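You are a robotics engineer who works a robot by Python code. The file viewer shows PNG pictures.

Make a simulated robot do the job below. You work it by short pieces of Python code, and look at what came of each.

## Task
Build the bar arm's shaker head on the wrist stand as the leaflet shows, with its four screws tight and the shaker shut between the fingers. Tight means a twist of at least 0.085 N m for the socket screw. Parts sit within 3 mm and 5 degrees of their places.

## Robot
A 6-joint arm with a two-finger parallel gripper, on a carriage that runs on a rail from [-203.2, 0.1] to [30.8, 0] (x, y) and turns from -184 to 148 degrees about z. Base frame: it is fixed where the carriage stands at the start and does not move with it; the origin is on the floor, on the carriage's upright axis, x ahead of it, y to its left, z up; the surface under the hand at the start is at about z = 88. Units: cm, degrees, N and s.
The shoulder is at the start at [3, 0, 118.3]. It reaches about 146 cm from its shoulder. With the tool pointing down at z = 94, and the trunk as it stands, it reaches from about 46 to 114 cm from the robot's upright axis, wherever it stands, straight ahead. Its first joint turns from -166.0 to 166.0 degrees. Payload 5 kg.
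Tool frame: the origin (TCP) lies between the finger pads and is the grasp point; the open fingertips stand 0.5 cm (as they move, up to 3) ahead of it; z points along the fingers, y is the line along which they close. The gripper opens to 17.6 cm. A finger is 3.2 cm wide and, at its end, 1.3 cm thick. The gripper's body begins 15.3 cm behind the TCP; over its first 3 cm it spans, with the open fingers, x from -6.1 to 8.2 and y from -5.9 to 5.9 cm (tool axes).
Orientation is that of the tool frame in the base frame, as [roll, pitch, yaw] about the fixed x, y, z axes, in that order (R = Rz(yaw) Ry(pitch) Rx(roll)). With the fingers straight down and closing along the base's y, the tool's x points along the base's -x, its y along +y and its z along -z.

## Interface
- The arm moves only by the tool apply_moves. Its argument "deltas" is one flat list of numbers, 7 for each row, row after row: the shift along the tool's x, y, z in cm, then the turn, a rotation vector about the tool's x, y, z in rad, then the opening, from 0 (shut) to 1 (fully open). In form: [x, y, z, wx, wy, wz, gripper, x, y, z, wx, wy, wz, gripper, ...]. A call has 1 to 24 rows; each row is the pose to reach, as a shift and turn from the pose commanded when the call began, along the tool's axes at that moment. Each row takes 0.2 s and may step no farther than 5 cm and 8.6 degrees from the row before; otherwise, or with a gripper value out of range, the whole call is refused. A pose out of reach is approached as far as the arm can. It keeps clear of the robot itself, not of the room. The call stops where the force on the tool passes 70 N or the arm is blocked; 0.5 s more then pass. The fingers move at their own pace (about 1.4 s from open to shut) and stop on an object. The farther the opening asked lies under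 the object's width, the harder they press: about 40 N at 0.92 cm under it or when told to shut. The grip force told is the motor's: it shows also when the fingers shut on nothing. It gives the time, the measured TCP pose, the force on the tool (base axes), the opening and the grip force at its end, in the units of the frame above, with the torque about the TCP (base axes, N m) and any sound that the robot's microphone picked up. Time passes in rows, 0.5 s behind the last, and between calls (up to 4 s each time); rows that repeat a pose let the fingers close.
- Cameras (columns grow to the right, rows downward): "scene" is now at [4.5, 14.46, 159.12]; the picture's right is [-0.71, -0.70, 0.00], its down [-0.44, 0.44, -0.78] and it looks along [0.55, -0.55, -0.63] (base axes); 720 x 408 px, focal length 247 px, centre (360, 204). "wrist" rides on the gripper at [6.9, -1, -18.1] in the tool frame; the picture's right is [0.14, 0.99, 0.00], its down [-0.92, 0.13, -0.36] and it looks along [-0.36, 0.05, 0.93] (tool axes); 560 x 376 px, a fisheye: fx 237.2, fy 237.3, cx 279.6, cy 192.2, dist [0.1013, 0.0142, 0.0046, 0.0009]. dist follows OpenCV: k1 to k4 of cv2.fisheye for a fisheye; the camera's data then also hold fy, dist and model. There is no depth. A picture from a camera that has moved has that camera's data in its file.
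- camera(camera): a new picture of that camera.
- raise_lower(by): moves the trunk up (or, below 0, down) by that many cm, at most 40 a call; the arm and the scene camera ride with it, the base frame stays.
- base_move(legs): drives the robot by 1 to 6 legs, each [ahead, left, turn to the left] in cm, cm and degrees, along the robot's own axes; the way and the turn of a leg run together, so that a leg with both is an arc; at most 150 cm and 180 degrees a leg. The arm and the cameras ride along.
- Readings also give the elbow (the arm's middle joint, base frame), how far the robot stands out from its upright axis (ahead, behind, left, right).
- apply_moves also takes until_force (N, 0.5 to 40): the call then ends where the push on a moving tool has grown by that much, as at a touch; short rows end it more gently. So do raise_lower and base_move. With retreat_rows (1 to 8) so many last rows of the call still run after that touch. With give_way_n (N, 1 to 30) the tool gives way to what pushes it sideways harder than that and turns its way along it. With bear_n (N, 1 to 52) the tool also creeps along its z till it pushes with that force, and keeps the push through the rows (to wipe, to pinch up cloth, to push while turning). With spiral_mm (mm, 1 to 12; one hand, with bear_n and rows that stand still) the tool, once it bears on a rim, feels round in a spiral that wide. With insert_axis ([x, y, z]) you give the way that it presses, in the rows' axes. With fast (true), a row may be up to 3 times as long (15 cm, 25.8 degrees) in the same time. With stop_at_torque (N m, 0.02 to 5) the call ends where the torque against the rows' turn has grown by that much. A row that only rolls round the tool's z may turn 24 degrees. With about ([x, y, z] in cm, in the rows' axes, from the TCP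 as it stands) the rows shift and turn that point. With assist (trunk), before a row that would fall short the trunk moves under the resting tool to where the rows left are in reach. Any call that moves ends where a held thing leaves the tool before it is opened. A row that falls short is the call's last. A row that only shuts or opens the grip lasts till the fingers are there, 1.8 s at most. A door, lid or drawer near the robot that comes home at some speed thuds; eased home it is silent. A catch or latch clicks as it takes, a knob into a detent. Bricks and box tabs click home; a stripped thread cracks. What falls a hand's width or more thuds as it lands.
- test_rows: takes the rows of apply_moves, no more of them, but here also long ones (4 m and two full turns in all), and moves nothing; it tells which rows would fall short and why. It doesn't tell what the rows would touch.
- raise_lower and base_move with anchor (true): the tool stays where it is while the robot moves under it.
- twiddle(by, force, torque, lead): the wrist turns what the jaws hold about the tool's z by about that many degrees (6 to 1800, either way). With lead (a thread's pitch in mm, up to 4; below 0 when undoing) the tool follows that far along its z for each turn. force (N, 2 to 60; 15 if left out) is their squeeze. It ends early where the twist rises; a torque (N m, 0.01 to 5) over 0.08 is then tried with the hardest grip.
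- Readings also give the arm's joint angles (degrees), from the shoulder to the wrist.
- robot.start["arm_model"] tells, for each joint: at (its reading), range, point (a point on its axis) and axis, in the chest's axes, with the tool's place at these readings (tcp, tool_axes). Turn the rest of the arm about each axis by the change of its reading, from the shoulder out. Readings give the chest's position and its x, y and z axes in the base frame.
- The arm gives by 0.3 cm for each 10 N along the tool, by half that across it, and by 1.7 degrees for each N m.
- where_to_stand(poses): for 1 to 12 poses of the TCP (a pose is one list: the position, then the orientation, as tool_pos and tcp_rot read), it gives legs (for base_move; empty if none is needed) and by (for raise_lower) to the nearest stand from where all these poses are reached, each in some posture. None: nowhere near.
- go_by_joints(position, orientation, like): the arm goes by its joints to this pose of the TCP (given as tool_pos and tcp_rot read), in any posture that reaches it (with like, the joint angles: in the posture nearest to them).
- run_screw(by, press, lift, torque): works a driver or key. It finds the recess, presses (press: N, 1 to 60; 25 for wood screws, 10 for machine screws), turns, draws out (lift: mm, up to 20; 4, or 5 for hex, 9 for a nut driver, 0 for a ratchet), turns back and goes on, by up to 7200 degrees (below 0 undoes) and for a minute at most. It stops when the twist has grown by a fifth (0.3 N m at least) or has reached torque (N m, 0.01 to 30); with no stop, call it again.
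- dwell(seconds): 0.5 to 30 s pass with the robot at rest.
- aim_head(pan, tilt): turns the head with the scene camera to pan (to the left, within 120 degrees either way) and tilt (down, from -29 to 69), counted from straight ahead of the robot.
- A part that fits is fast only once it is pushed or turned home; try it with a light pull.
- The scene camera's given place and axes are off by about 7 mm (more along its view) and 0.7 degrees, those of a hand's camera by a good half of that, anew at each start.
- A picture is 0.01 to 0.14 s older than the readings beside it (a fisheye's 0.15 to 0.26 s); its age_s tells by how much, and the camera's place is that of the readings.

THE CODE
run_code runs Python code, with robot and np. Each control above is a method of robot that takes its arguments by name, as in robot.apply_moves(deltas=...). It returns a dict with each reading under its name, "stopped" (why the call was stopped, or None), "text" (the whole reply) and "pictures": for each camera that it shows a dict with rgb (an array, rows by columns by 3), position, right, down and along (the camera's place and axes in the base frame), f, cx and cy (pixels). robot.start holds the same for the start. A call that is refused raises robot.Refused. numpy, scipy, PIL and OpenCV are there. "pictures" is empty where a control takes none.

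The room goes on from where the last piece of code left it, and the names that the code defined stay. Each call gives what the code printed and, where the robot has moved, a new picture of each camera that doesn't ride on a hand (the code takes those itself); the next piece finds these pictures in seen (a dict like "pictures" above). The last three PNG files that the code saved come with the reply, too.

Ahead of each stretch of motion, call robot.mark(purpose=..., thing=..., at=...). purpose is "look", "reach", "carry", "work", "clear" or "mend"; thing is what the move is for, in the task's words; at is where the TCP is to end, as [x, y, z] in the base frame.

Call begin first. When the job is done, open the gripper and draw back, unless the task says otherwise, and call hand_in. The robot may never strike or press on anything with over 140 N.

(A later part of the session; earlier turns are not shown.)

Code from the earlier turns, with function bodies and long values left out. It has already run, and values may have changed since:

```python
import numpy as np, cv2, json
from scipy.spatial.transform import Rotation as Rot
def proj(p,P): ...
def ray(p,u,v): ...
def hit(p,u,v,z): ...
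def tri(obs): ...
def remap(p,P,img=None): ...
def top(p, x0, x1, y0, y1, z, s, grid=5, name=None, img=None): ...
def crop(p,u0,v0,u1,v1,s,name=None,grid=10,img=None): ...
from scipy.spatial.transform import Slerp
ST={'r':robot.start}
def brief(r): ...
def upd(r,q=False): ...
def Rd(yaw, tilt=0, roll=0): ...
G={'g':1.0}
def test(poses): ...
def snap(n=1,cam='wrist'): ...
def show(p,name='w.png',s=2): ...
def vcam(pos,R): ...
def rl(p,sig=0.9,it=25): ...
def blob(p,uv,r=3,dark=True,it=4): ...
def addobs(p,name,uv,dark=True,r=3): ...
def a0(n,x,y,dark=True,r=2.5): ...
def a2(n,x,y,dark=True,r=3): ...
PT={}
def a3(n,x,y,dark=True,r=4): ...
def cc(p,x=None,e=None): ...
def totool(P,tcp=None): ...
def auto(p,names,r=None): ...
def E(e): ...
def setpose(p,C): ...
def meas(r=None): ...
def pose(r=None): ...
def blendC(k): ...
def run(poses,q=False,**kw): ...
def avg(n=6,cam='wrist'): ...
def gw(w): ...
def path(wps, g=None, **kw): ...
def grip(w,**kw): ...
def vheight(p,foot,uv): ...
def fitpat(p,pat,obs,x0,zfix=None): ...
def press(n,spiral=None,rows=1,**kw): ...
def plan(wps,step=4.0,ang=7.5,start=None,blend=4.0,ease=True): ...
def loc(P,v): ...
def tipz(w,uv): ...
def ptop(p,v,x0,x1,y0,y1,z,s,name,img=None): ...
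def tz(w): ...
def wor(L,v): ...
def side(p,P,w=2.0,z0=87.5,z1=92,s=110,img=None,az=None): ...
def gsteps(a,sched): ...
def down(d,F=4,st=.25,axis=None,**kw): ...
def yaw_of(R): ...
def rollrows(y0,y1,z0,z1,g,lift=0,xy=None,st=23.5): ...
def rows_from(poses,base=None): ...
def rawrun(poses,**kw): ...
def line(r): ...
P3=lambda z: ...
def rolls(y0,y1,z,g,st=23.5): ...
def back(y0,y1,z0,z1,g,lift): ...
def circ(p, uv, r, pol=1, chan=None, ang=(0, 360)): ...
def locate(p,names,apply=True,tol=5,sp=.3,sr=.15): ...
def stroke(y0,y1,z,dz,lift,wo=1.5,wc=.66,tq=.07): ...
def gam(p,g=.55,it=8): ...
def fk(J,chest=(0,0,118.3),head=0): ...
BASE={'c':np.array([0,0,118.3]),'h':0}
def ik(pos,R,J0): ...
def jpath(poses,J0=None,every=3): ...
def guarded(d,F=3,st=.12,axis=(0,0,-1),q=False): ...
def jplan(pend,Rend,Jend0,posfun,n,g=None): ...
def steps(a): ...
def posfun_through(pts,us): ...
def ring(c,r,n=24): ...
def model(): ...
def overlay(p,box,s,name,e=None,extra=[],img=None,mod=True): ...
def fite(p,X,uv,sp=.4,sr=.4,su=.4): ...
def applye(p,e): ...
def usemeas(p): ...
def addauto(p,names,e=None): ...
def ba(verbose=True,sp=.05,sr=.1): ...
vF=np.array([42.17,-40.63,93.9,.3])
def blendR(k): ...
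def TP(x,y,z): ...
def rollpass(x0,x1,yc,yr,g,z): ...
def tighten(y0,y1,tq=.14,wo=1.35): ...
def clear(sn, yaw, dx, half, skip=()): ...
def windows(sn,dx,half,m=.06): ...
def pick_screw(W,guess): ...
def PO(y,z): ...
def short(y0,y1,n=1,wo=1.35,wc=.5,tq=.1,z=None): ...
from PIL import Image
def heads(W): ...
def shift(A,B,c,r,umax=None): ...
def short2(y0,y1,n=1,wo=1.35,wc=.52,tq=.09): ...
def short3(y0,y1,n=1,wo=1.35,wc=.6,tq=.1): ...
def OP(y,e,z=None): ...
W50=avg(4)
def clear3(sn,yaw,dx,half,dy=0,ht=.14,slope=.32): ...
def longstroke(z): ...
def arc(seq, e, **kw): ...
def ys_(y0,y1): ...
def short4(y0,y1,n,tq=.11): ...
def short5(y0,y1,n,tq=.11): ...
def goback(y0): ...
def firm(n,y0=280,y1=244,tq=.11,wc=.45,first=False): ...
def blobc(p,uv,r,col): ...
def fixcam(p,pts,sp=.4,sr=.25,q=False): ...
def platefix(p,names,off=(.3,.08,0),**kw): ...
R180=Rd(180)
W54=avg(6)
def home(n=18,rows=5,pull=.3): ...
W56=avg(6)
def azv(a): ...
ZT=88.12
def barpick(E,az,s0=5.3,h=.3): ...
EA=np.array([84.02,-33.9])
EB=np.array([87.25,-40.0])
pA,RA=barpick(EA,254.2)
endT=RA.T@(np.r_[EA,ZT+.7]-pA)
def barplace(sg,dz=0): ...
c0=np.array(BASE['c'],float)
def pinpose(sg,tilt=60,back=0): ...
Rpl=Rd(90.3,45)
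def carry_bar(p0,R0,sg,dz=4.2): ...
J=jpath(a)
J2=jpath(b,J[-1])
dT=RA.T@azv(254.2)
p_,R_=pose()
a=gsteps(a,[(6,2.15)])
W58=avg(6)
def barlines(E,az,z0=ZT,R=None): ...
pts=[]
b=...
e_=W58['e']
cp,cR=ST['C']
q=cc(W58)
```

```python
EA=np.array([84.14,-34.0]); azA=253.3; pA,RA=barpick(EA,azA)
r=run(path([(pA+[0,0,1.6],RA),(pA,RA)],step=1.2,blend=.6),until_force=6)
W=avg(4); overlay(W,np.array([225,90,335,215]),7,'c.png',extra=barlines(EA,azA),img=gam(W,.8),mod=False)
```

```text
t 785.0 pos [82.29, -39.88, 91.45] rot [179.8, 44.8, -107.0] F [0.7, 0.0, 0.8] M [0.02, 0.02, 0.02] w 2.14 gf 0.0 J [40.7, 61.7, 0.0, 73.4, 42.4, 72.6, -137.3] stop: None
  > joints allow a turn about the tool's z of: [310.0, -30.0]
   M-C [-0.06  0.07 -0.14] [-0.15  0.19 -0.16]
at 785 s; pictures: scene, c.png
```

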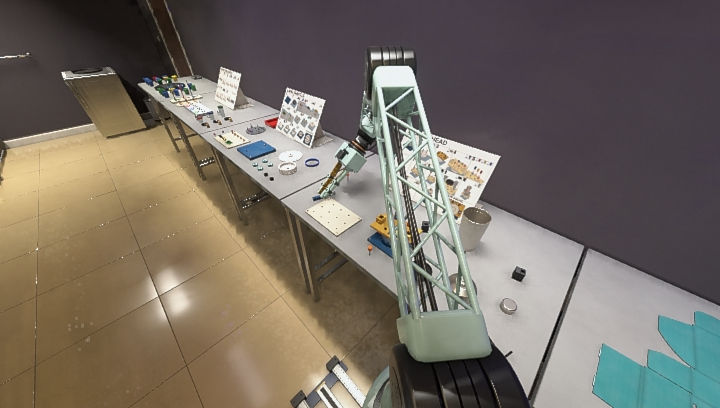

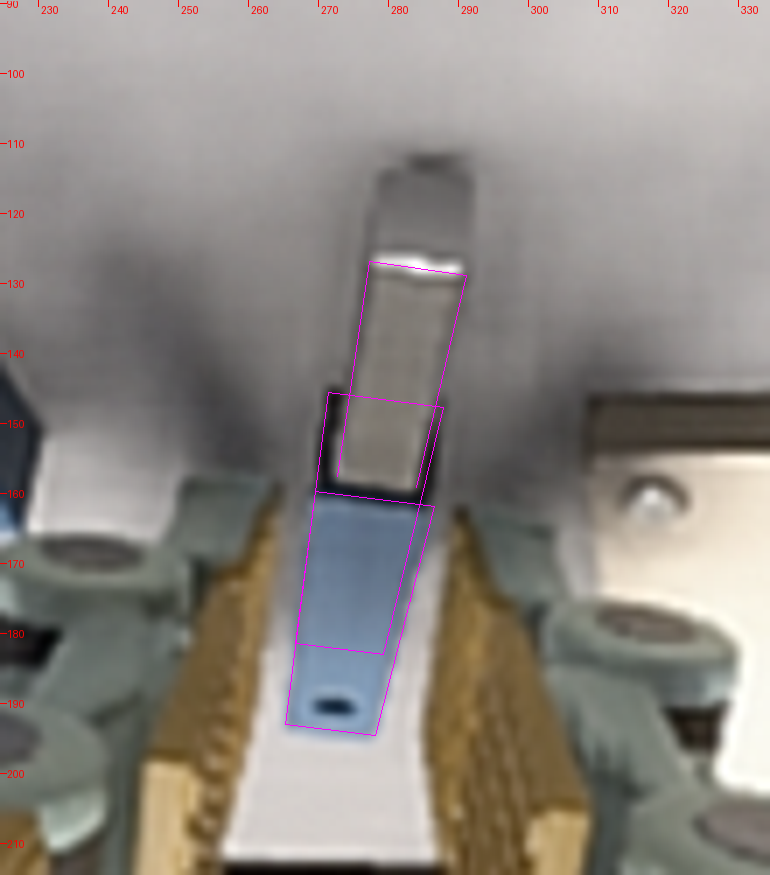

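```python
r=rawrun([(pA,RA,gw(.5))]); line(r)
Wg=avg(4)
endT=RA.T@(np.r_[EA,ZT+.7]-pA); dT=RA.T@azv(azA); print(endT,dT)
def carry_bar(p0,R0,pe):
    Rm=lambda u: Slerp([0,1],Rot.from_matrix([R0,Rpl@Rot.from_euler('z',-180,degrees=True).as_matrix()]))(u).as_matrix()@Rot.from_euler('z',180*u,degrees=True).as_matrix()
    return path([(p0+[0,0,4],R0),(p0+[-4,0,10],Rm(.15)),((p0+pe)/2+[0,0,10],Rm(.5)),(pe+[3,0,4],Rm(.9)),(pe,Rpl)],start=(p0,R0),blend=3)
robot.mark(purpose="carry",thing="finger",at=[float(v) for v in barplace(-1)])
r=run(carry_bar(pA,RA,barplace(-1,4.2)+[0,1.2,0]))
W59=avg(6); Image.fromarray(W59['rgb']).resize((1120,752),Image.BICUBIC).save('w.png')
Image.fromarray(np.hstack([np.array(crop(w,240,105,320,235,7,None,img=gam(w,.7))) for w in (Wg,W59)])).save('c.png')
```

```text
t 785.8 pos [82.29, -39.88, 91.44] yaw -107.0 F [0.3, 0.6, 0.1] M [0.01, -0.04, -0.03] w 1.4 gf 35.3  ['mean force: [0.03, -0.17, -0.1]']
[-2.43050865  0.          6.35482323] [ 0.70710678  0.         -0.70710678]
t 792.0 pos [36.02, -42.09, 104.25] rot [179.8, -44.5, 90.5] F [0.5, -0.3, -0.6] M [-0.02, -0.02, -0.02] w 1.4 gf 35.0 J [63.2, 39.5, 0.0, 108.8, 19.0, 73.9, 13.9] stop: None
  > joints allow a turn about the tool's z of: [150.0, -180.0]
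   M-C [ 0.04  0.15 -0.06] [-0.5  -0.15  0.06]
at 792 s; pictures: scene, w.png, c.png
```

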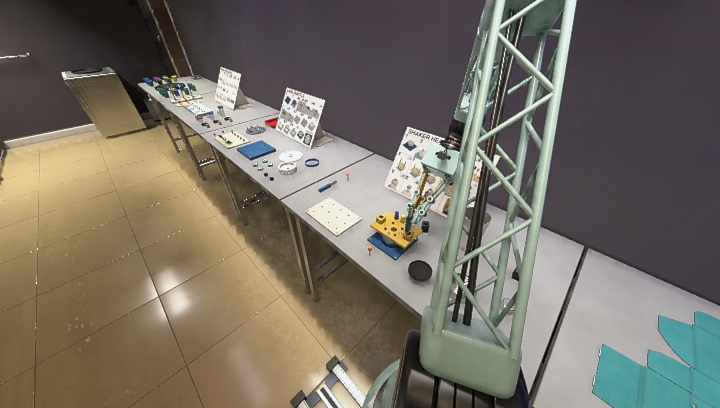

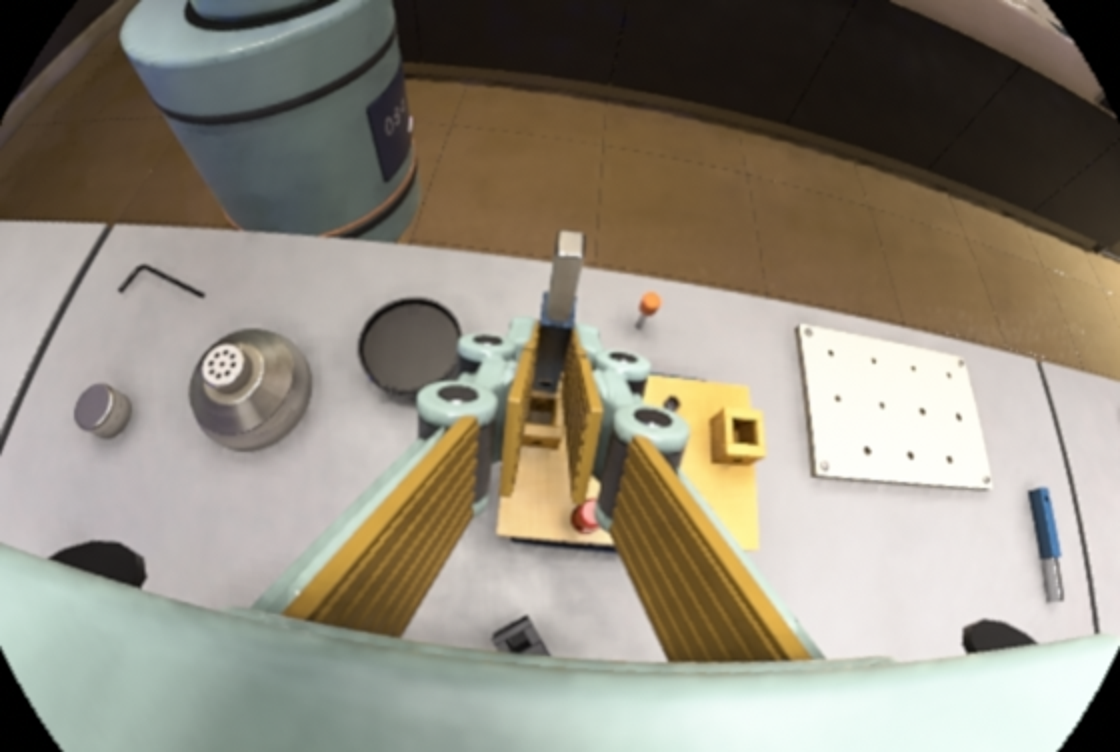

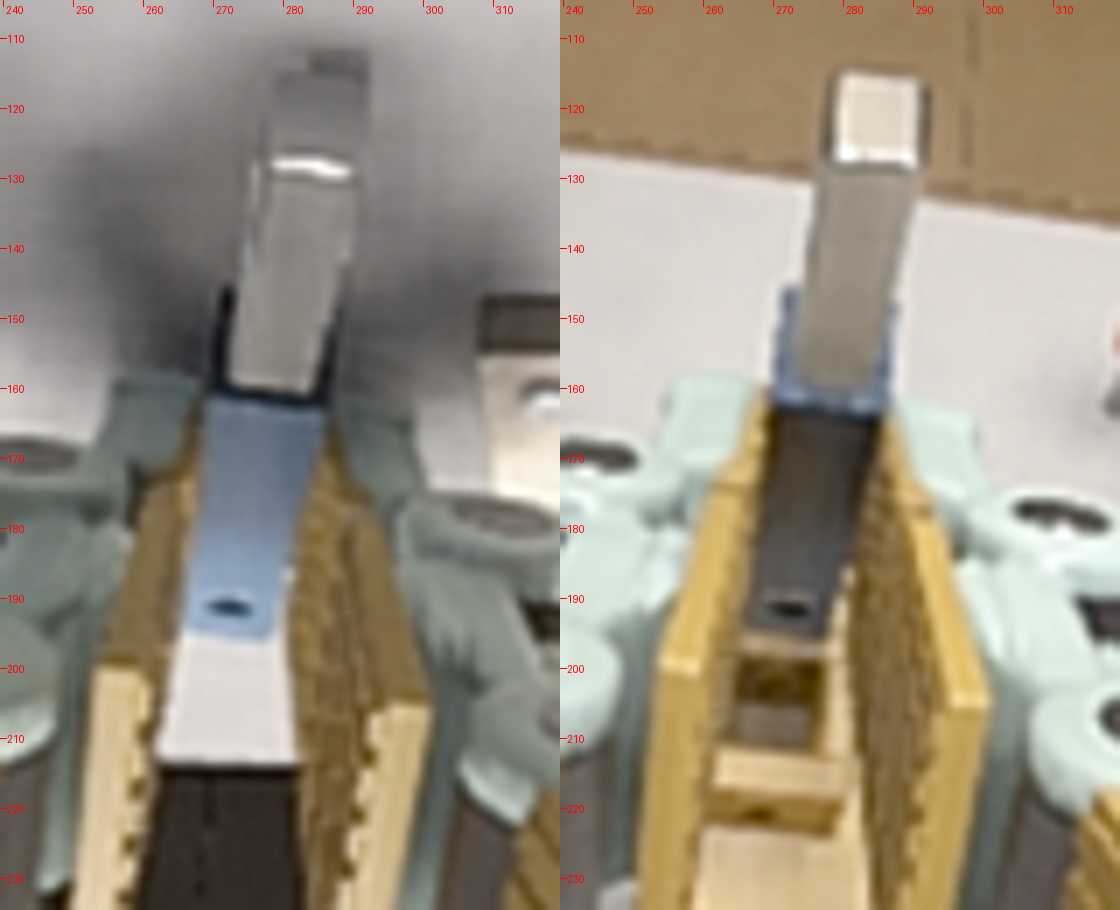

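```python
def blocklines(sg,off=(0,0,0)):
    L=[]
    for a_,b_ in ((.8,.8),(1.35,1.5)):
        L.append([wor([sg*6.2+i*a_,j*b_,2.4],vF)+off for i,j in ((-1,-1),(1,-1),(1,1),(-1,1),(-1,-1))])
    L.append([wor([sg*6.2+i*1.35,-1.5,z],vF)+off for i,z in ((-1,2.4),(-1,0),(1,0),(1,2.4))]); return L
def heldbar(C,endT,dT):
    p_,R_=C; v=np.array([0,1.,0]); n=np.cross(v,dT); n=n if n[2]<0 else -n
    f=lambda s,a_,b_:p_+R_@(endT+dT*s+v*a_+n*b_)
    return [[f(0,-.7,.7),f(7,-.7,.7),f(7,.7,.7),f(0,.7,.7),f(0,-.7,.7)],[f(11,i*.47,j*.47) for i,j in ((-1,-1),(1,-1),(1,1),(-1,1),(-1,-1))]]
endT2=endT+RA.T@[0,0,.1]
overlay(W59,np.array([250,105,395,240]),8,'c.png',extra=blocklines(-1)+blocklines(1)+heldbar(pose(),endT2,dT),img=gam(W59,.7),mod=False)
crop(W59,255,185,290,228,22,'c2.png',img=gam(W59,.7,20),grid=5)
```

```text
at 792 s; pictures: c.png, c2.png
```

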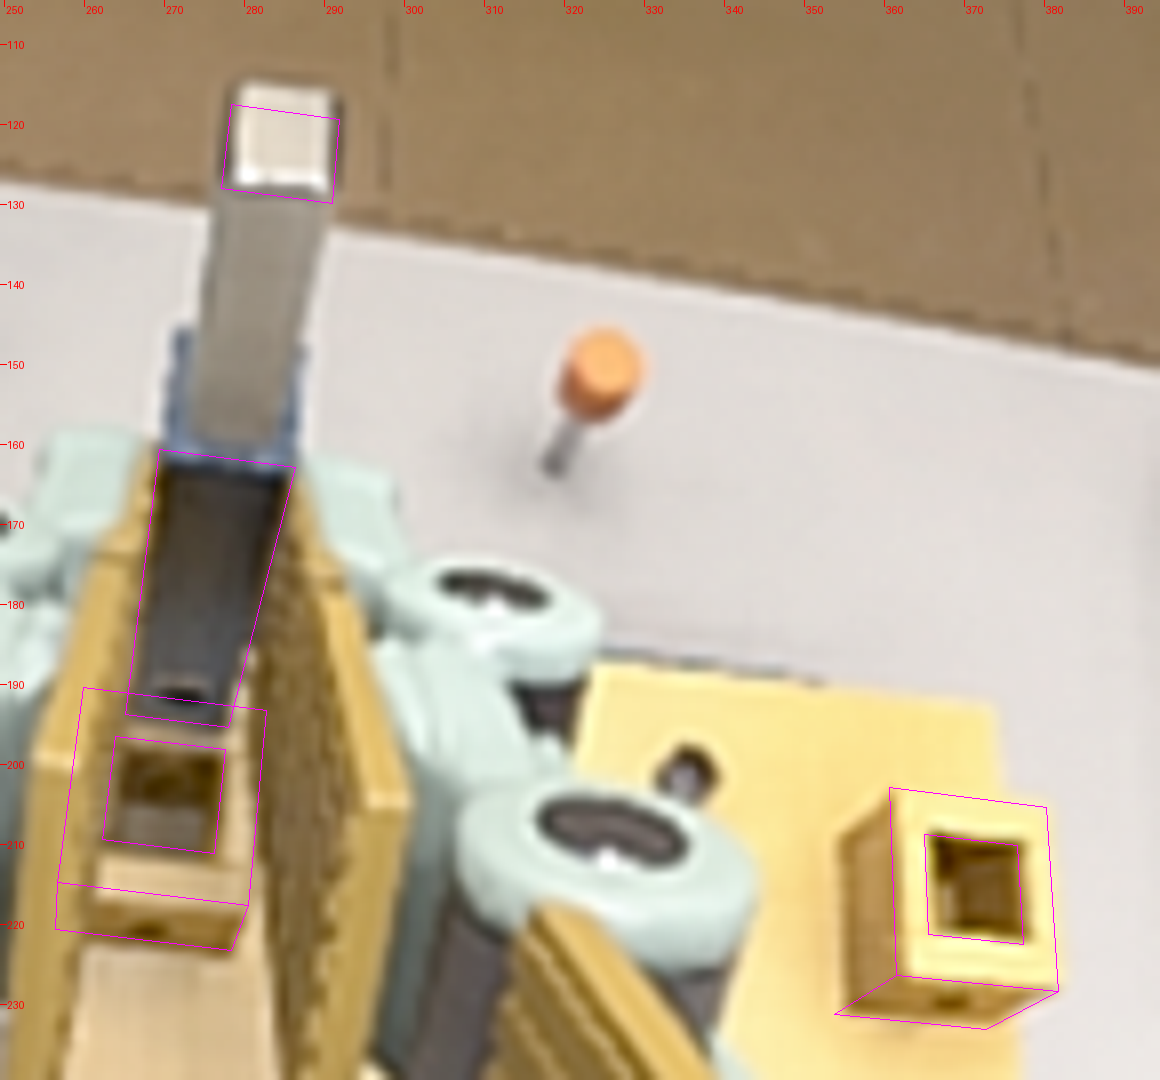

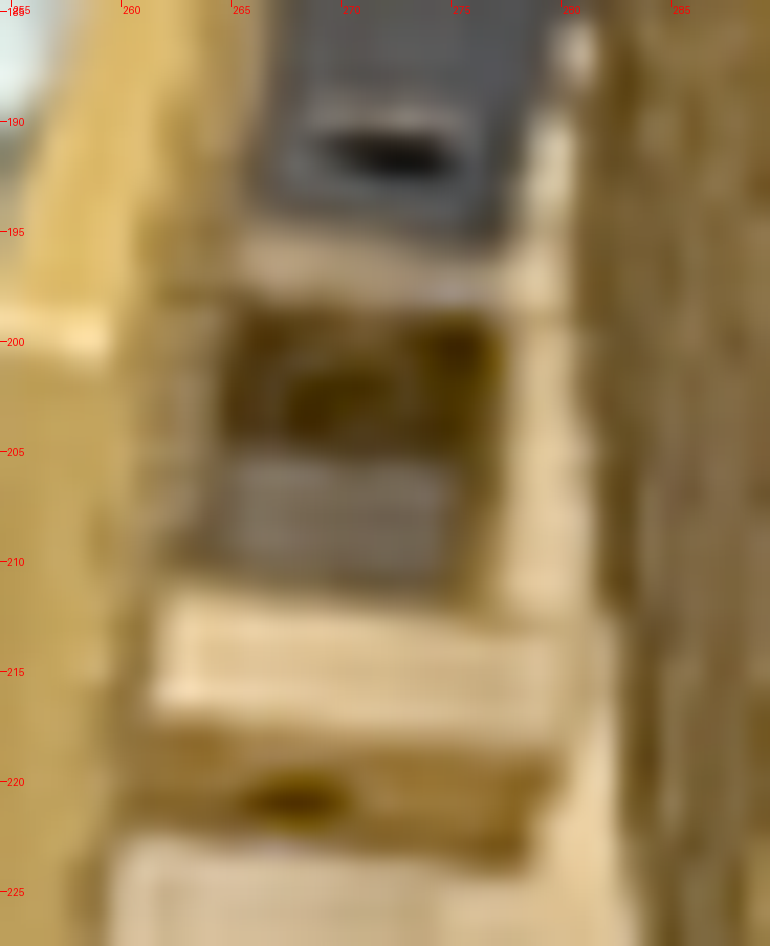

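```python
q=cc(W59); Hb=hit(q,270.3,204.75,96.3); print(Hb,wor([-6.2,0,2.4],vF))
Rp2=Rd(90.15,45.6)
def bp(z): return np.r_[Hb[:2],z]-Rp2@endT2
r=run(path([(bp(97.3),Rp2),(bp(96.7),Rp2)],step=1.5,blend=.5))
r=guarded(3.2,F=5,st=.2)
print('bar end z',(pose()[0]+Rp2@endT2))
W=avg(3); crop(W,240,140,320,235,8,'c.png',img=gam(W,.7))
```

```text
[ 36.00008881 -40.77500658  96.3       ] [ 35.97008499 -40.66246298  96.3       ]
t 793.2 pos [35.9, -43.43, 102.79] rot [179.8, -45.1, 90.5] F [-0.2, 0.3, -1.3] M [0.01, -0.04, -0.01] w 1.4 gf 35.1 J [63.8, 41.5, 0.0, 107.2, 18.8, 74.3, 13.5] stop: None
  > joints allow a turn about the tool's z of: [150.0, -180.0]
   M-C [-0.11  0.08 -0.09] [-0.5  -0.14  0.21]
t 796.7 pos [35.88, -43.33, 100.07] yaw 90.1 F [2.4, 1.9, 0.9] M [0.1, -0.12, -0.01] w 1.4 gf 35.3 stopped in row 15: the force on the tool changed by as much as was asked; the commanded pose now lies on the row's line, as far along as the tool got []
   C [ 36.01 -43.51 100.16]
bar end z [ 36.00008881 -40.77500658  93.98      ]
at 797 s; pictures: scene, c.png
```

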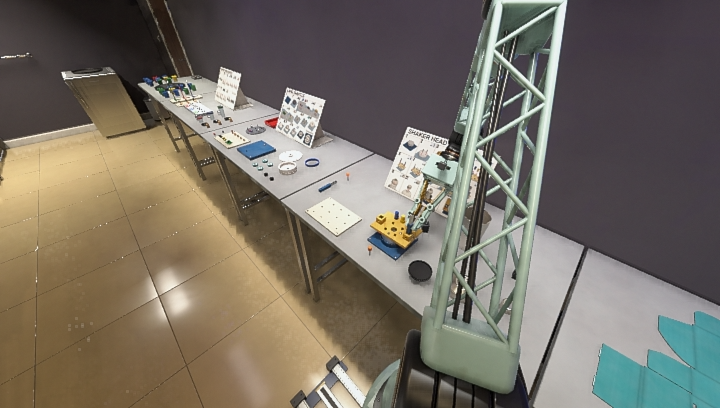

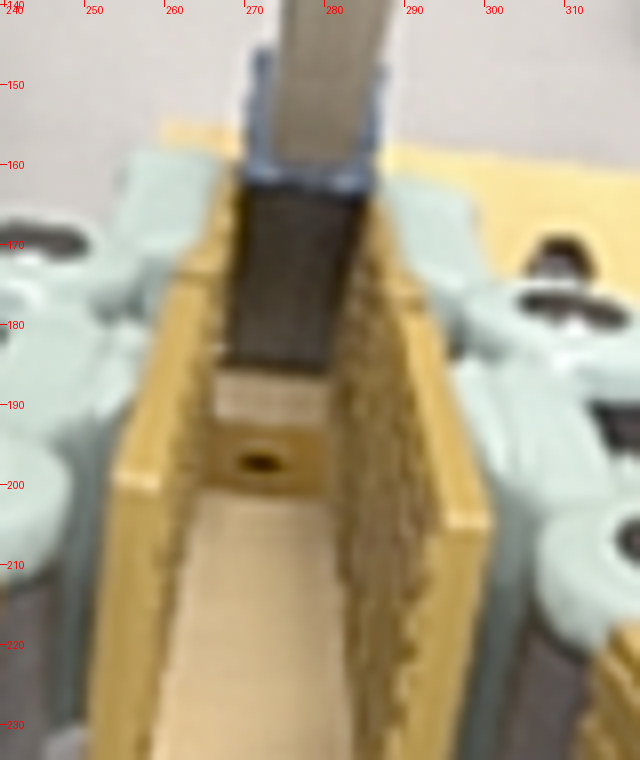

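```python
robot.mark(purpose="clear",thing="finger",at=[36,-47,104])
p_,R_=pose(); r=rawrun([(p_,R_,gw(2.5))]); line(r)
EB=np.array([87.36,-40.25]); azB=271.6; pB,RB=barpick(EB,azB)
robot.mark(purpose="reach",thing="finger",at=[float(v) for v in pB])
def unroll(R0,R1): return lambda u: Slerp([0,1],Rot.from_matrix([R0,R1@Rot.from_euler('z',180,degrees=True).as_matrix()]))(u).as_matrix()@Rot.from_euler('z',-180*u,degrees=True).as_matrix()
Rm=unroll(R_,RB)
a=path([(p_-R_[:,2]*5,R_),((44,-48.5,106.5),Rm(.17)),((65,-48,105),Rm(.55)),(pB+[-2,0,7.5],Rm(.95)),(pB+[0,0,2.6],RB)],blend=3)
J=jpath(a); print(np.round(J[-1]))
r=run(a)
W60=avg(6); Image.fromarray(W60['rgb']).resize((1120,752),Image.BICUBIC).save('w.png')
overlay(W60,np.array([225,70,335,215]),7,'c.png',extra=barlines(EB,azB),img=gam(W60,.8),mod=False)
```

```text
t 797.5 pos [35.88, -43.46, 100.04] yaw 90.1 F [-0.1, -1.0, 0.2] M [-0.02, -0.01, -0.01] w 2.48 gf 0.0  ['mean force: [1.05, 0.99, 0.03]']
rows 29 min [  39.   43.    0.   32.   18.   75. -133.] max [ 65.  77.   0. 105.  33. 102.  14.] step [1. 3. 0. 5. 1. 4. 6.] end [  39.   77.    0.   32.   33.  102. -133.]
[  39.   77.    0.   32.   33.  102. -133.]
t 804.2 pos [87.5, -46.48, 94.1] rot [179.8, 45.0, -88.7] F [0.3, 0.8, -0.7] M [0.05, -0.01, -0.04] w 2.48 gf 0.1 J [39.5, 76.8, 0.0, 32.5, 33.1, 101.8, -133.1] stop: None
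  > joints allow a turn about the tool's z of: [300.0, -40.0]
   M-C [-0.03 -0.02 -0.09] [-0.    0.14 -0.16]
at 804 s; pictures: scene, w.png, c.png
```

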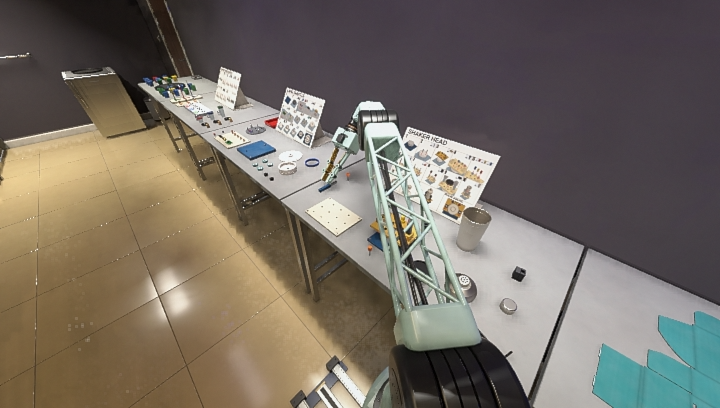

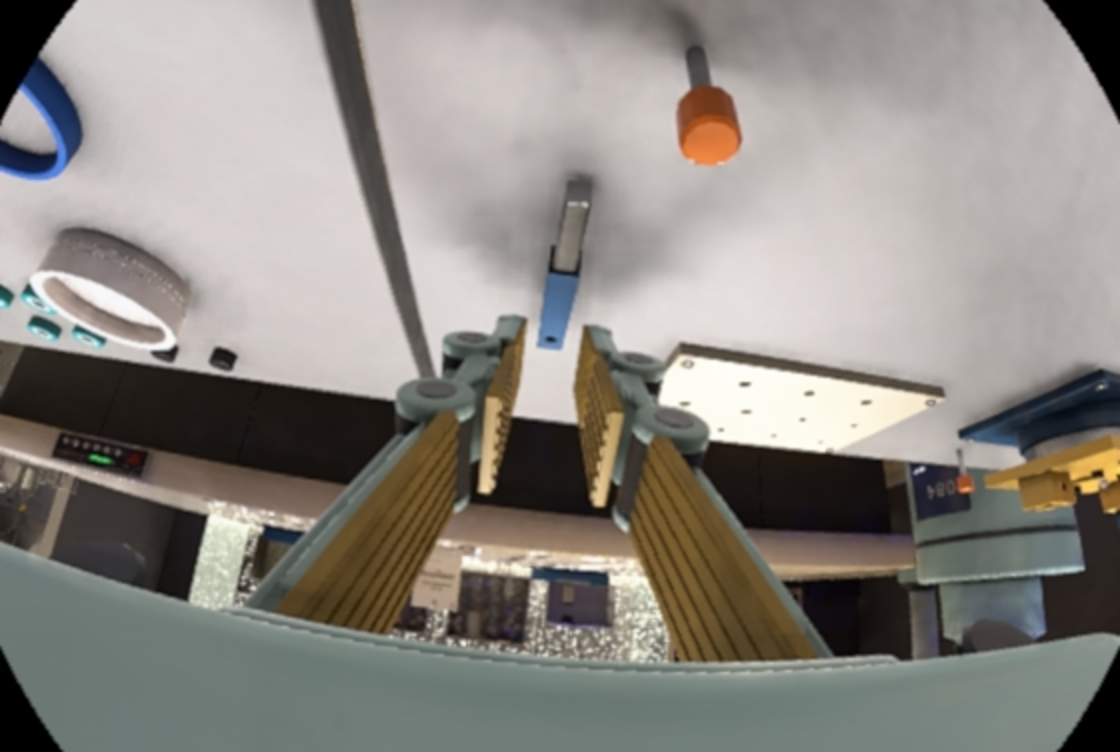

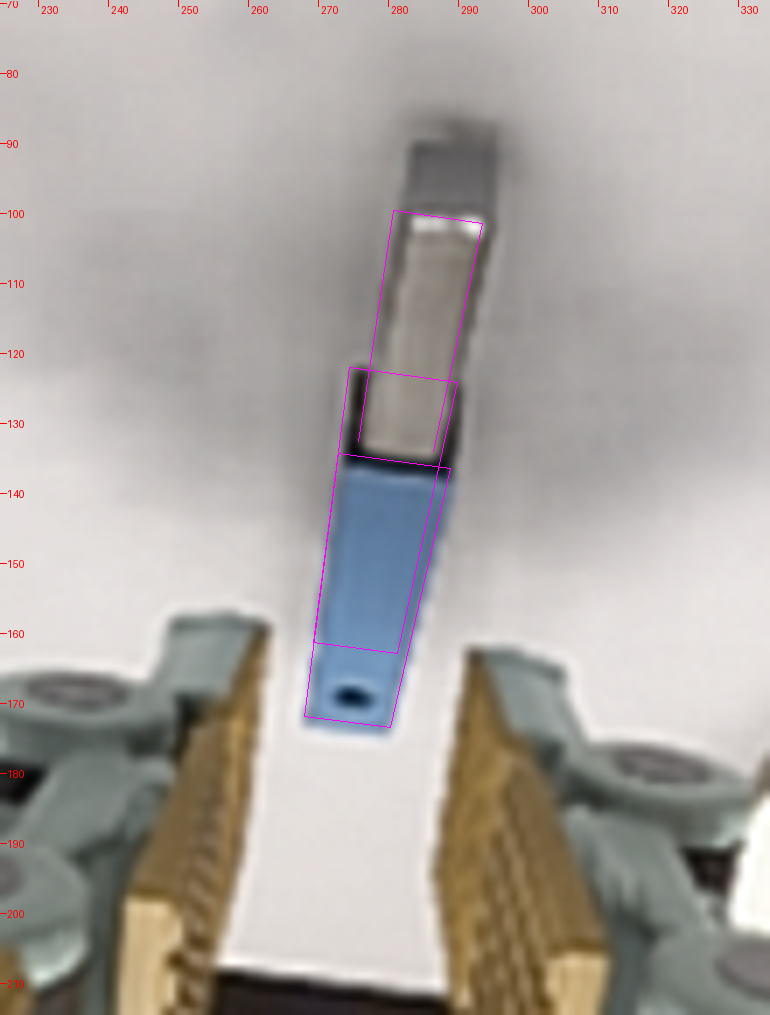

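```python
azB=271.1; EB=np.array([87.36,-40.2]); pB,RB=barpick(EB,azB); pB=pB+[0,0,.03]
r=run(path([(pB+[0,0,1.6],RB),(pB,RB)],step=1.5,blend=.6),until_force=6)
assert not r['stopped']
r=rawrun([(pB,RB,gw(.5))]); line(r)
WgB=avg(4)
robot.mark(purpose="carry",thing="finger",at=[float(v) for v in barplace(1)])
Rpl=Rd(90.15,45.4); endT=endT2.copy()
def carry_bar(p0,R0,pe):
    Rm=lambda u: Slerp([0,1],Rot.from_matrix([R0,Rpl@Rot.from_euler('z',-180,degrees=True).as_matrix()]))(u).as_matrix()@Rot.from_euler('z',180*u,degrees=True).as_matrix()
    return path([(p0+[0,0,4.5],R0),(p0+[-3,0,11],Rm(.12)),((p0+pe)/2+[0,0,10],Rm(.5)),(pe+[3,0,3.5],Rm(.92)),(pe,Rpl)],start=(p0,R0),blend=3)
b=carry_bar(pB,RB,barplace(1,4.2)+[0,1.1,0])
print([ (round((x+R@endT)[0]),float(round(min((x+R@endT)[2],(x+R@(endT+11*dT))[2])-.9,1))) for x,R,_ in b])
r=run(b)
W61=avg(6); Image.fromarray(W61['rgb']).resize((1120,752),Image.BICUBIC).save('w.png')
overlay(W61,np.array([250,105,305,235]),8,'c.png',extra=blocklines(1)+heldbar(pose(),endT2,dT),img=gam(W61,.7),mod=False)
crop(W61,255,185,290,228,22,'c2.png',img=gam(W61,.7,20),grid=5)
```

```text
t 805.8 pos [87.41, -46.48, 91.5] rot [179.8, 45.0, -88.8] F [-0.6, 0.1, -0.2] M [0.03, -0.01, -0.01] w 2.48 gf 0.1 J [39.5, 78.1, 0.0, 32.5, 33.0, 100.6, -133.8] stop: None
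  > joints allow a turn about the tool's z of: [300.0, -30.0]
   M-C [-0.07 -0.07 -0.12] [-0.    0.14  0.24]
t 806.6 pos [87.42, -46.47, 91.51] yaw -88.8 F [0.4, 0.5, -0.2] M [-0.03, 0.05, 0.0] w 1.42 gf 34.8  ['mean force: [-0.17, 0.0, -0.09]']
[(87, 90.0), (87, 93.4), (86, 95.6), (86, 97.8), (85, 99.1), (83, 99.6), (82, 100.1), (80, 100.5), (78, 100.9), (77, 101.3), (75, 101.7), (73, 102.0), (72, 102.4), (70, 102.5), (68, 102.3), (66, 102.1), (65, 101.8), (63, 101.6), (61, 101.4), (59, 101.2), (57, 101.1), (55, 100.9), (54, 100.8), (52, 100.2), (50, 98.5), (49, 97.5), (48, 97.2), (48, 97.2)]
t 812.7 pos [48.25, -41.99, 104.03] rot [-179.9, -45.2, 90.0] F [0.0, 0.9, -0.8] M [0.02, 0.0, 0.01] w 1.42 gf 34.5 J [55.4, 43.4, 0.0, 99.5, 24.3, 78.0, 20.4] stop: None
  > joints allow a turn about the tool's z of: [150.0, -190.0]
   M-C [-0.13  0.23 -0.26] [-0.2   0.07 -0.08]
at 813 s; pictures: scene, w.png, c.png, c2.png
```

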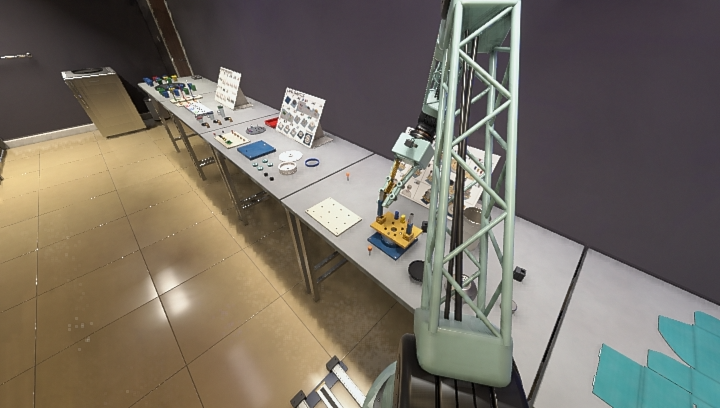

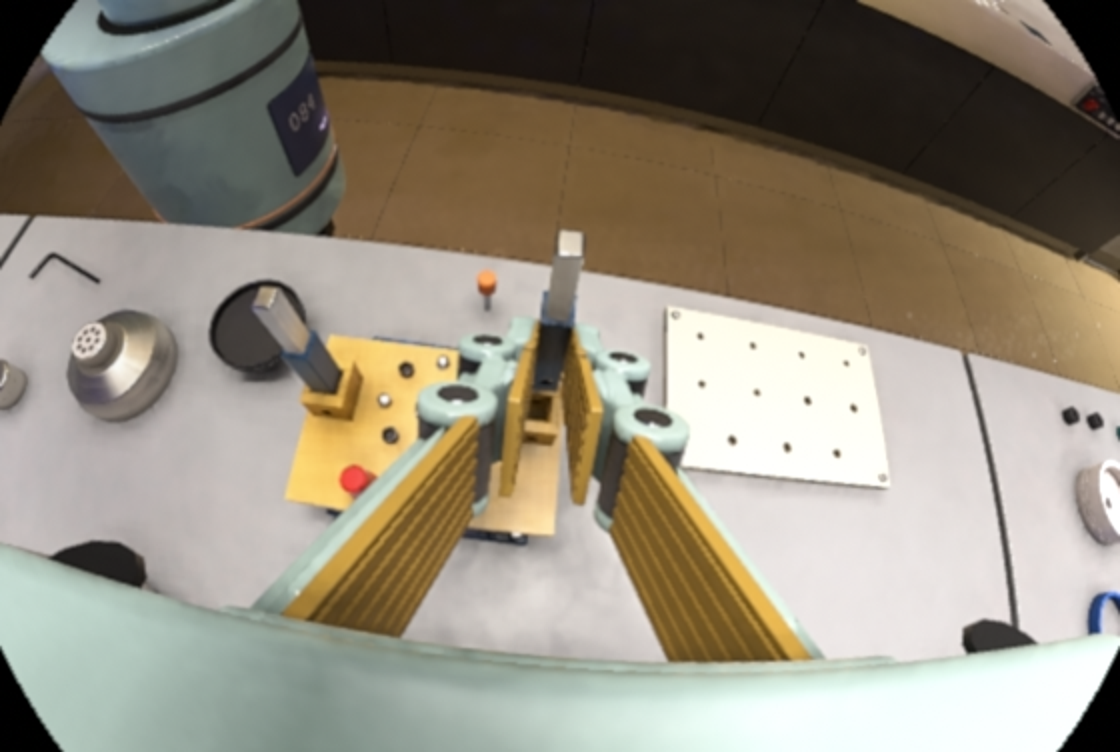

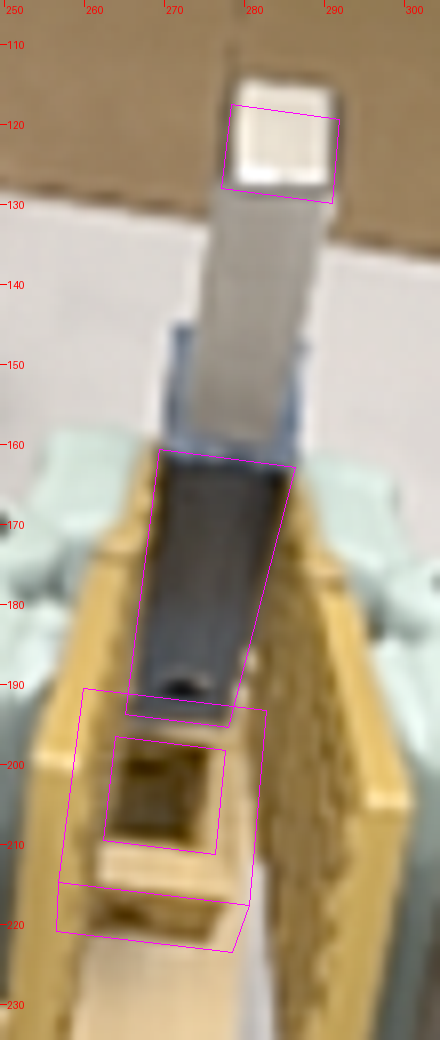

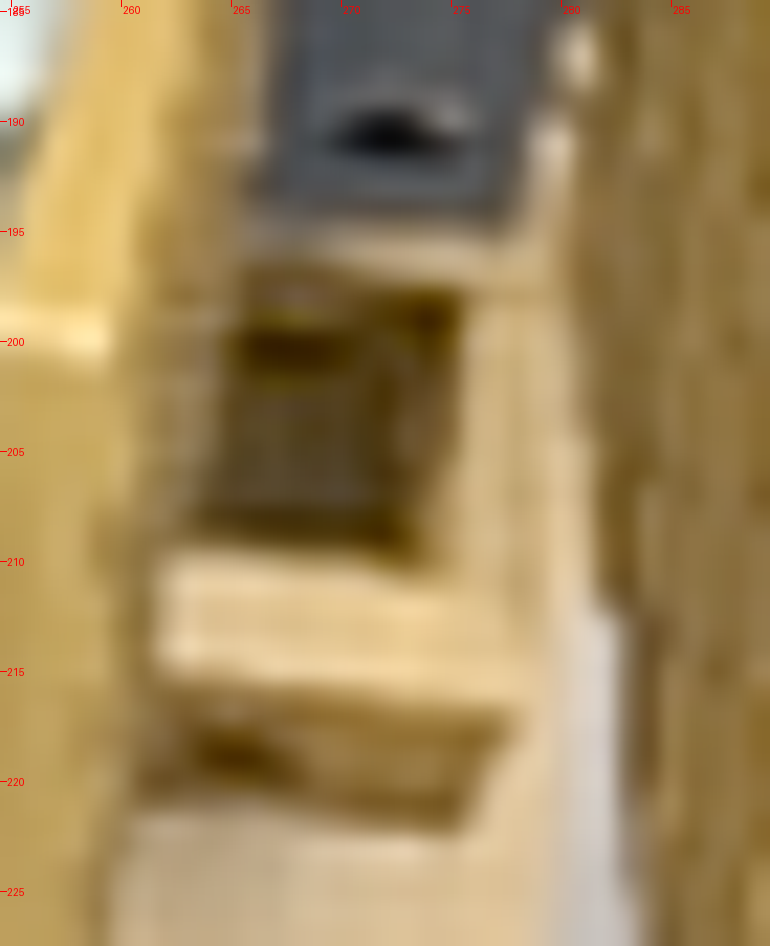

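```python
q=cc(W61); Hb=hit(q,267.95,203.35,96.48); print(Hb,wor([6.2,0,2.4],vF))
Rp2=Rd(90.35,45.5)
r=run(path([(bp(97.4),Rp2),(bp(96.85),Rp2)],step=1.5,blend=.5))
r=guarded(3.2,F=5,st=.2)
print('bar end z',(pose()[0]+Rp2@endT2))
W=avg(3); crop(W,240,140,320,235,8,'c.png',img=gam(W,.7))
```

```text
[ 48.10708499 -40.63542771  96.48      ] [ 48.36991501 -40.59753702  96.3       ]
t 813.9 pos [48.05, -43.36, 102.84] rot [-180.0, -45.3, 90.2] F [0.1, 0.0, -0.9] M [0.06, -0.01, -0.01] w 1.42 gf 34.8 J [56.0, 44.7, 0.0, 98.4, 23.8, 77.9, 19.9] stop: None
  > joints allow a turn about the tool's z of: [150.0, -190.0]
   M-C [-0.07  0.   -0.2 ] [-0.2  -0.   -0.15]
t 815.3 pos [47.94, -43.42, 102.59] yaw 90.2 F [0.1, 0.2, -0.1] M [-0.01, 0.01, 0.01] w 1.42 gf 34.5 stopped in row 4: the force on the tool changed by as much as was asked; the commanded pose now lies on the row's line, as far along as the tool got []
   C [ 48.12 -43.36 102.79]
bar end z [ 48.10708499 -40.63542771  96.6       ]
at 815 s; pictures: scene, c.png
```

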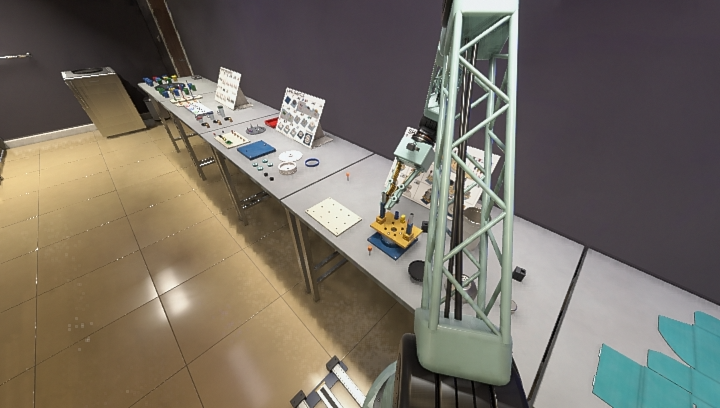

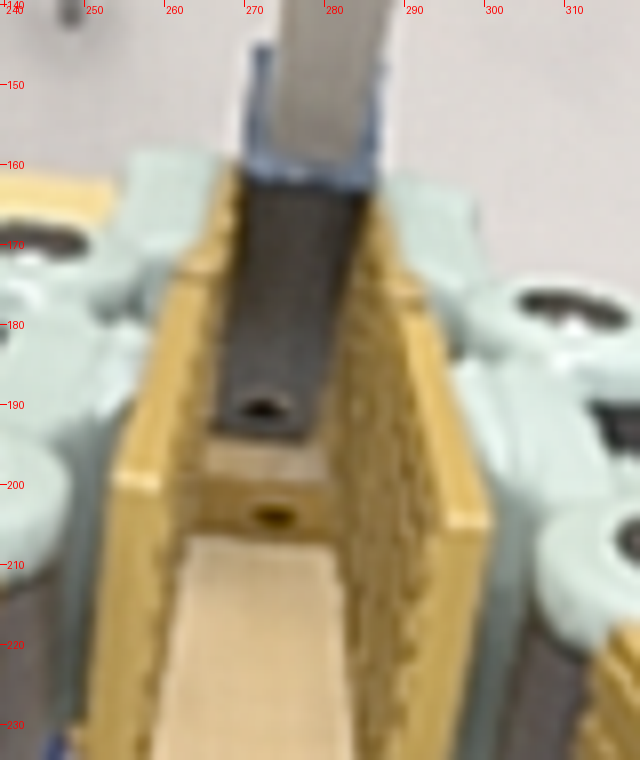

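```python
Hb=Hb+[.29,.17,0]
r=run(path([(bp(96.85),Rp2)],step=1.5))
W=avg(3); crop(W,250,175,295,220,16,'c.png',img=gam(W,.7,15),grid=5)
r=guarded(3.2,F=5,st=.2)
print('bar end z',(pose()[0]+Rp2@endT2))
W=avg(3); crop(W,240,140,320,235,8,'c2.png',img=gam(W,.7))
```

```text
t 815.9 pos [48.31, -43.11, 102.77] rot [-179.9, -45.2, 90.2] F [0.2, 0.0, -0.1] M [-0.02, -0.02, -0.02] w 1.42 gf 34.4 J [55.8, 44.8, 0.0, 98.4, 23.9, 77.7, 20.0] stop: None
  > joints allow a turn about the tool's z of: [150.0, -190.0]
   M-C [-0.1   0.08 -0.27] [-0.3   0.07 -0.08]
t 819.3 pos [48.33, -43.15, 100.33] yaw 90.4 F [1.3, -0.5, -1.4] M [-0.05, -0.06, -0.02] w 1.42 gf 34.6 stopped in row 14: the force on the tool changed by as much as was asked; the commanded pose now lies on the row's line, as far along as the tool got []
   C [ 48.41 -43.19 100.6 ]
bar end z [ 48.39708499 -40.46542771  94.41      ]
at 819 s; pictures: scene, c.png, c2.png
```

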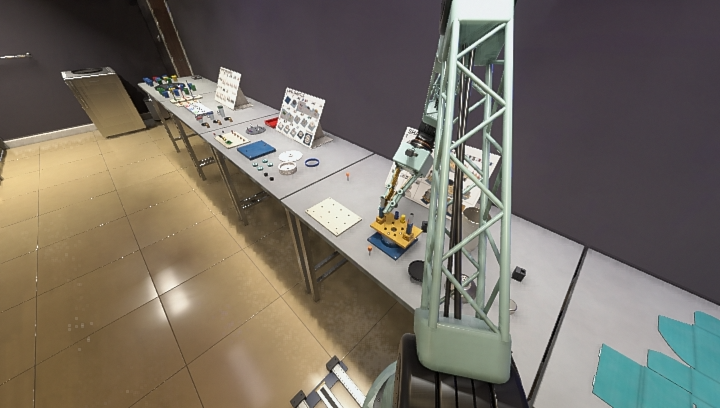

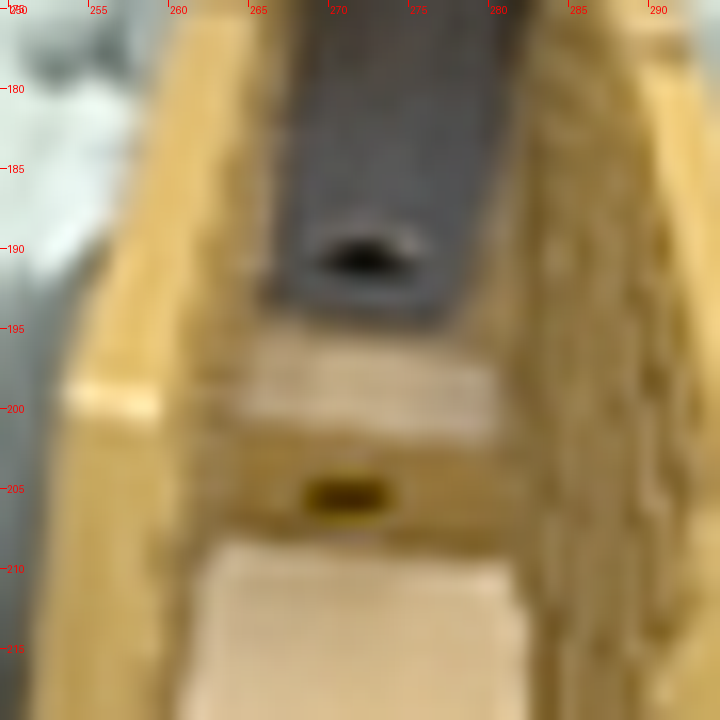

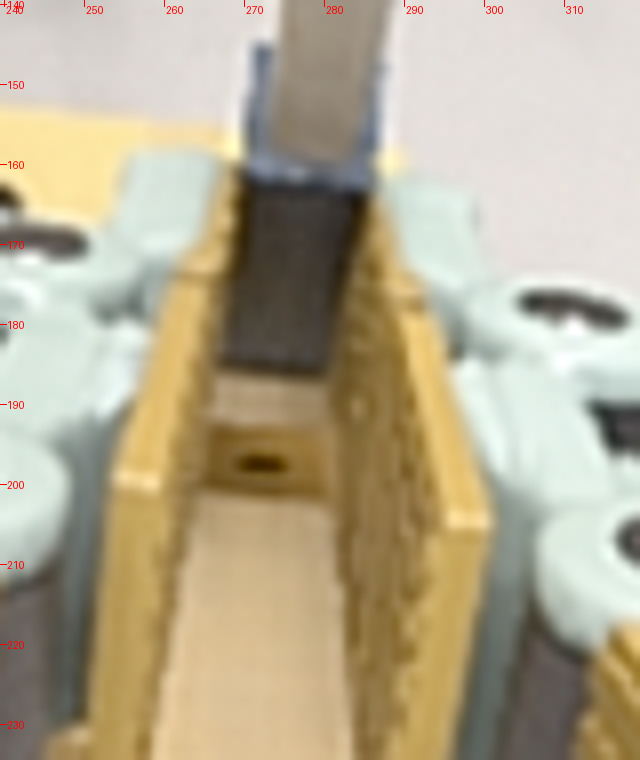

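```python
robot.mark(purpose="work",thing="finger",at=[48.3,-43.2,100.1])
p_,R_=pose(); g_=G['g']
r=rawrun([(p_+[0,0,-.25],R_,g_),(p_+[0,0,-.45],R_,g_),(p_+[0,0,-.45],R_,g_),(p_+[0,0,-.45],R_,g_)]); line(r)
W2b=avg(3); print(shift(W,W2b,(272,197),5),shift(W,W2b,(278,158),6))
```

```text
t 820.1 pos [48.32, -43.2, 100.24] yaw 90.5 F [3.0, -1.3, 3.7] M [0.02, -0.11, -0.07] w 1.42 gf 34.6  ['mean force: [2.79, -0.99, 3.81]']
[ 0.25 -0.16] [-0.  0.]
at 820 s; pictures: scene
```

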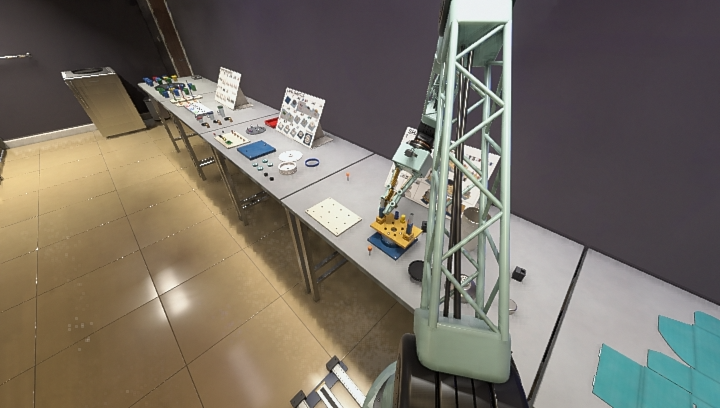

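```python
def org(p,uv,r=9): return blobc(p,uv,r,(1,0,-1))
crop(W60,325,10,385,95,10,'c.png',img=gam(W60,.8))
ims=[side(W60,(84.85,-55.1,0),1.6,87.5,94,110,img=gam(W60,.8)),side(W56,(84.85,-55.1,0),1.6,87.5,94,110,img=gam(W56,.8)),side(W54,(84.85,-55.1,0),1.6,87.5,94,110,img=gam(W54,.8))]
Image.fromarray(np.hstack(ims)).save('c2.png')
print(hit(cc(W60),347.5,25.5,88.12),hit(cc(W56),47.3,114.5,88.12))
print('pin1 foot',hit(cc(W59),318.5,162.8,88.12),hit(cc(W61),243.3,152.3,88.3),hit(cc(W50),506.5,202,88.12))
print(tri([(cc(W59),325.2,150.0),(cc(W61),242.8,140),(cc(W50),527.5,212.5)]))
```

```text
elev 50
elev 40
elev 32
[ 85.1033208  -57.18644442  88.12      ] [ 85.08912637 -57.05949942  88.12      ]
pin1 foot [ 43.45855638 -29.19537493  88.12      ] [ 43.16408991 -29.08370266  88.3       ] [ 43.07051517 -29.02620509  88.12      ]
(array([ 43.38136361, -29.25425237,  92.10213866]), [array([-0.9,  0.1]), array([ 0.9, -0.3]), array([ 0.4, -0.2])])
at 820 s; pictures: c.png, c2.png
```

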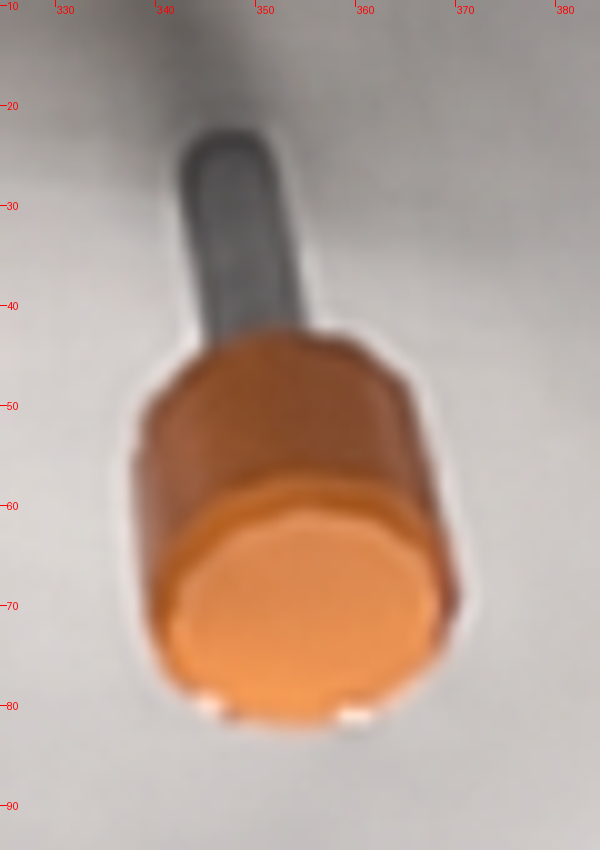

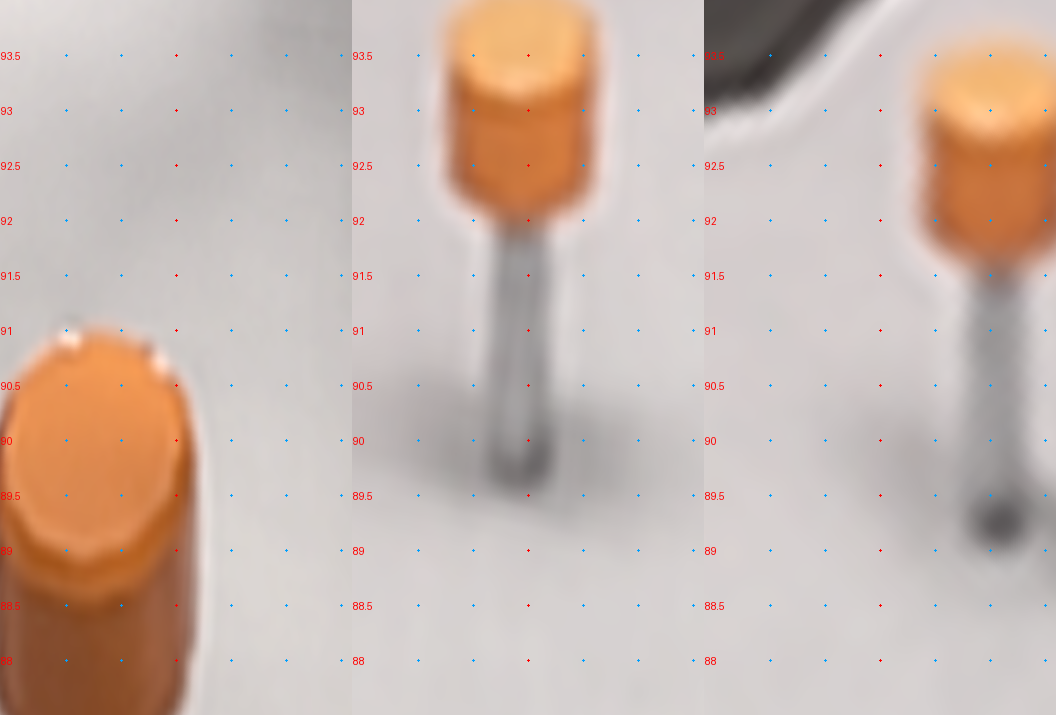

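```python
P2=np.array([85.1,-57.1,0])
ims=[side(w,P2,1.6,87.5,93.5,110,img=gam(w,.8)) for w in (W60,W56,W54)]
Image.fromarray(np.hstack(ims)).save('c2.png')
print(tri([(cc(W60),354.6,71.3),(cc(W56),20.5,118.3)]))
```

```text
elev 57
elev 38
elev 31
(array([ 85.05526289, -56.97869965,  92.25603079]), [array([-0.6, -0.1]), array([-0.1, -0.2])])
at 820 s; pictures: c2.png
```

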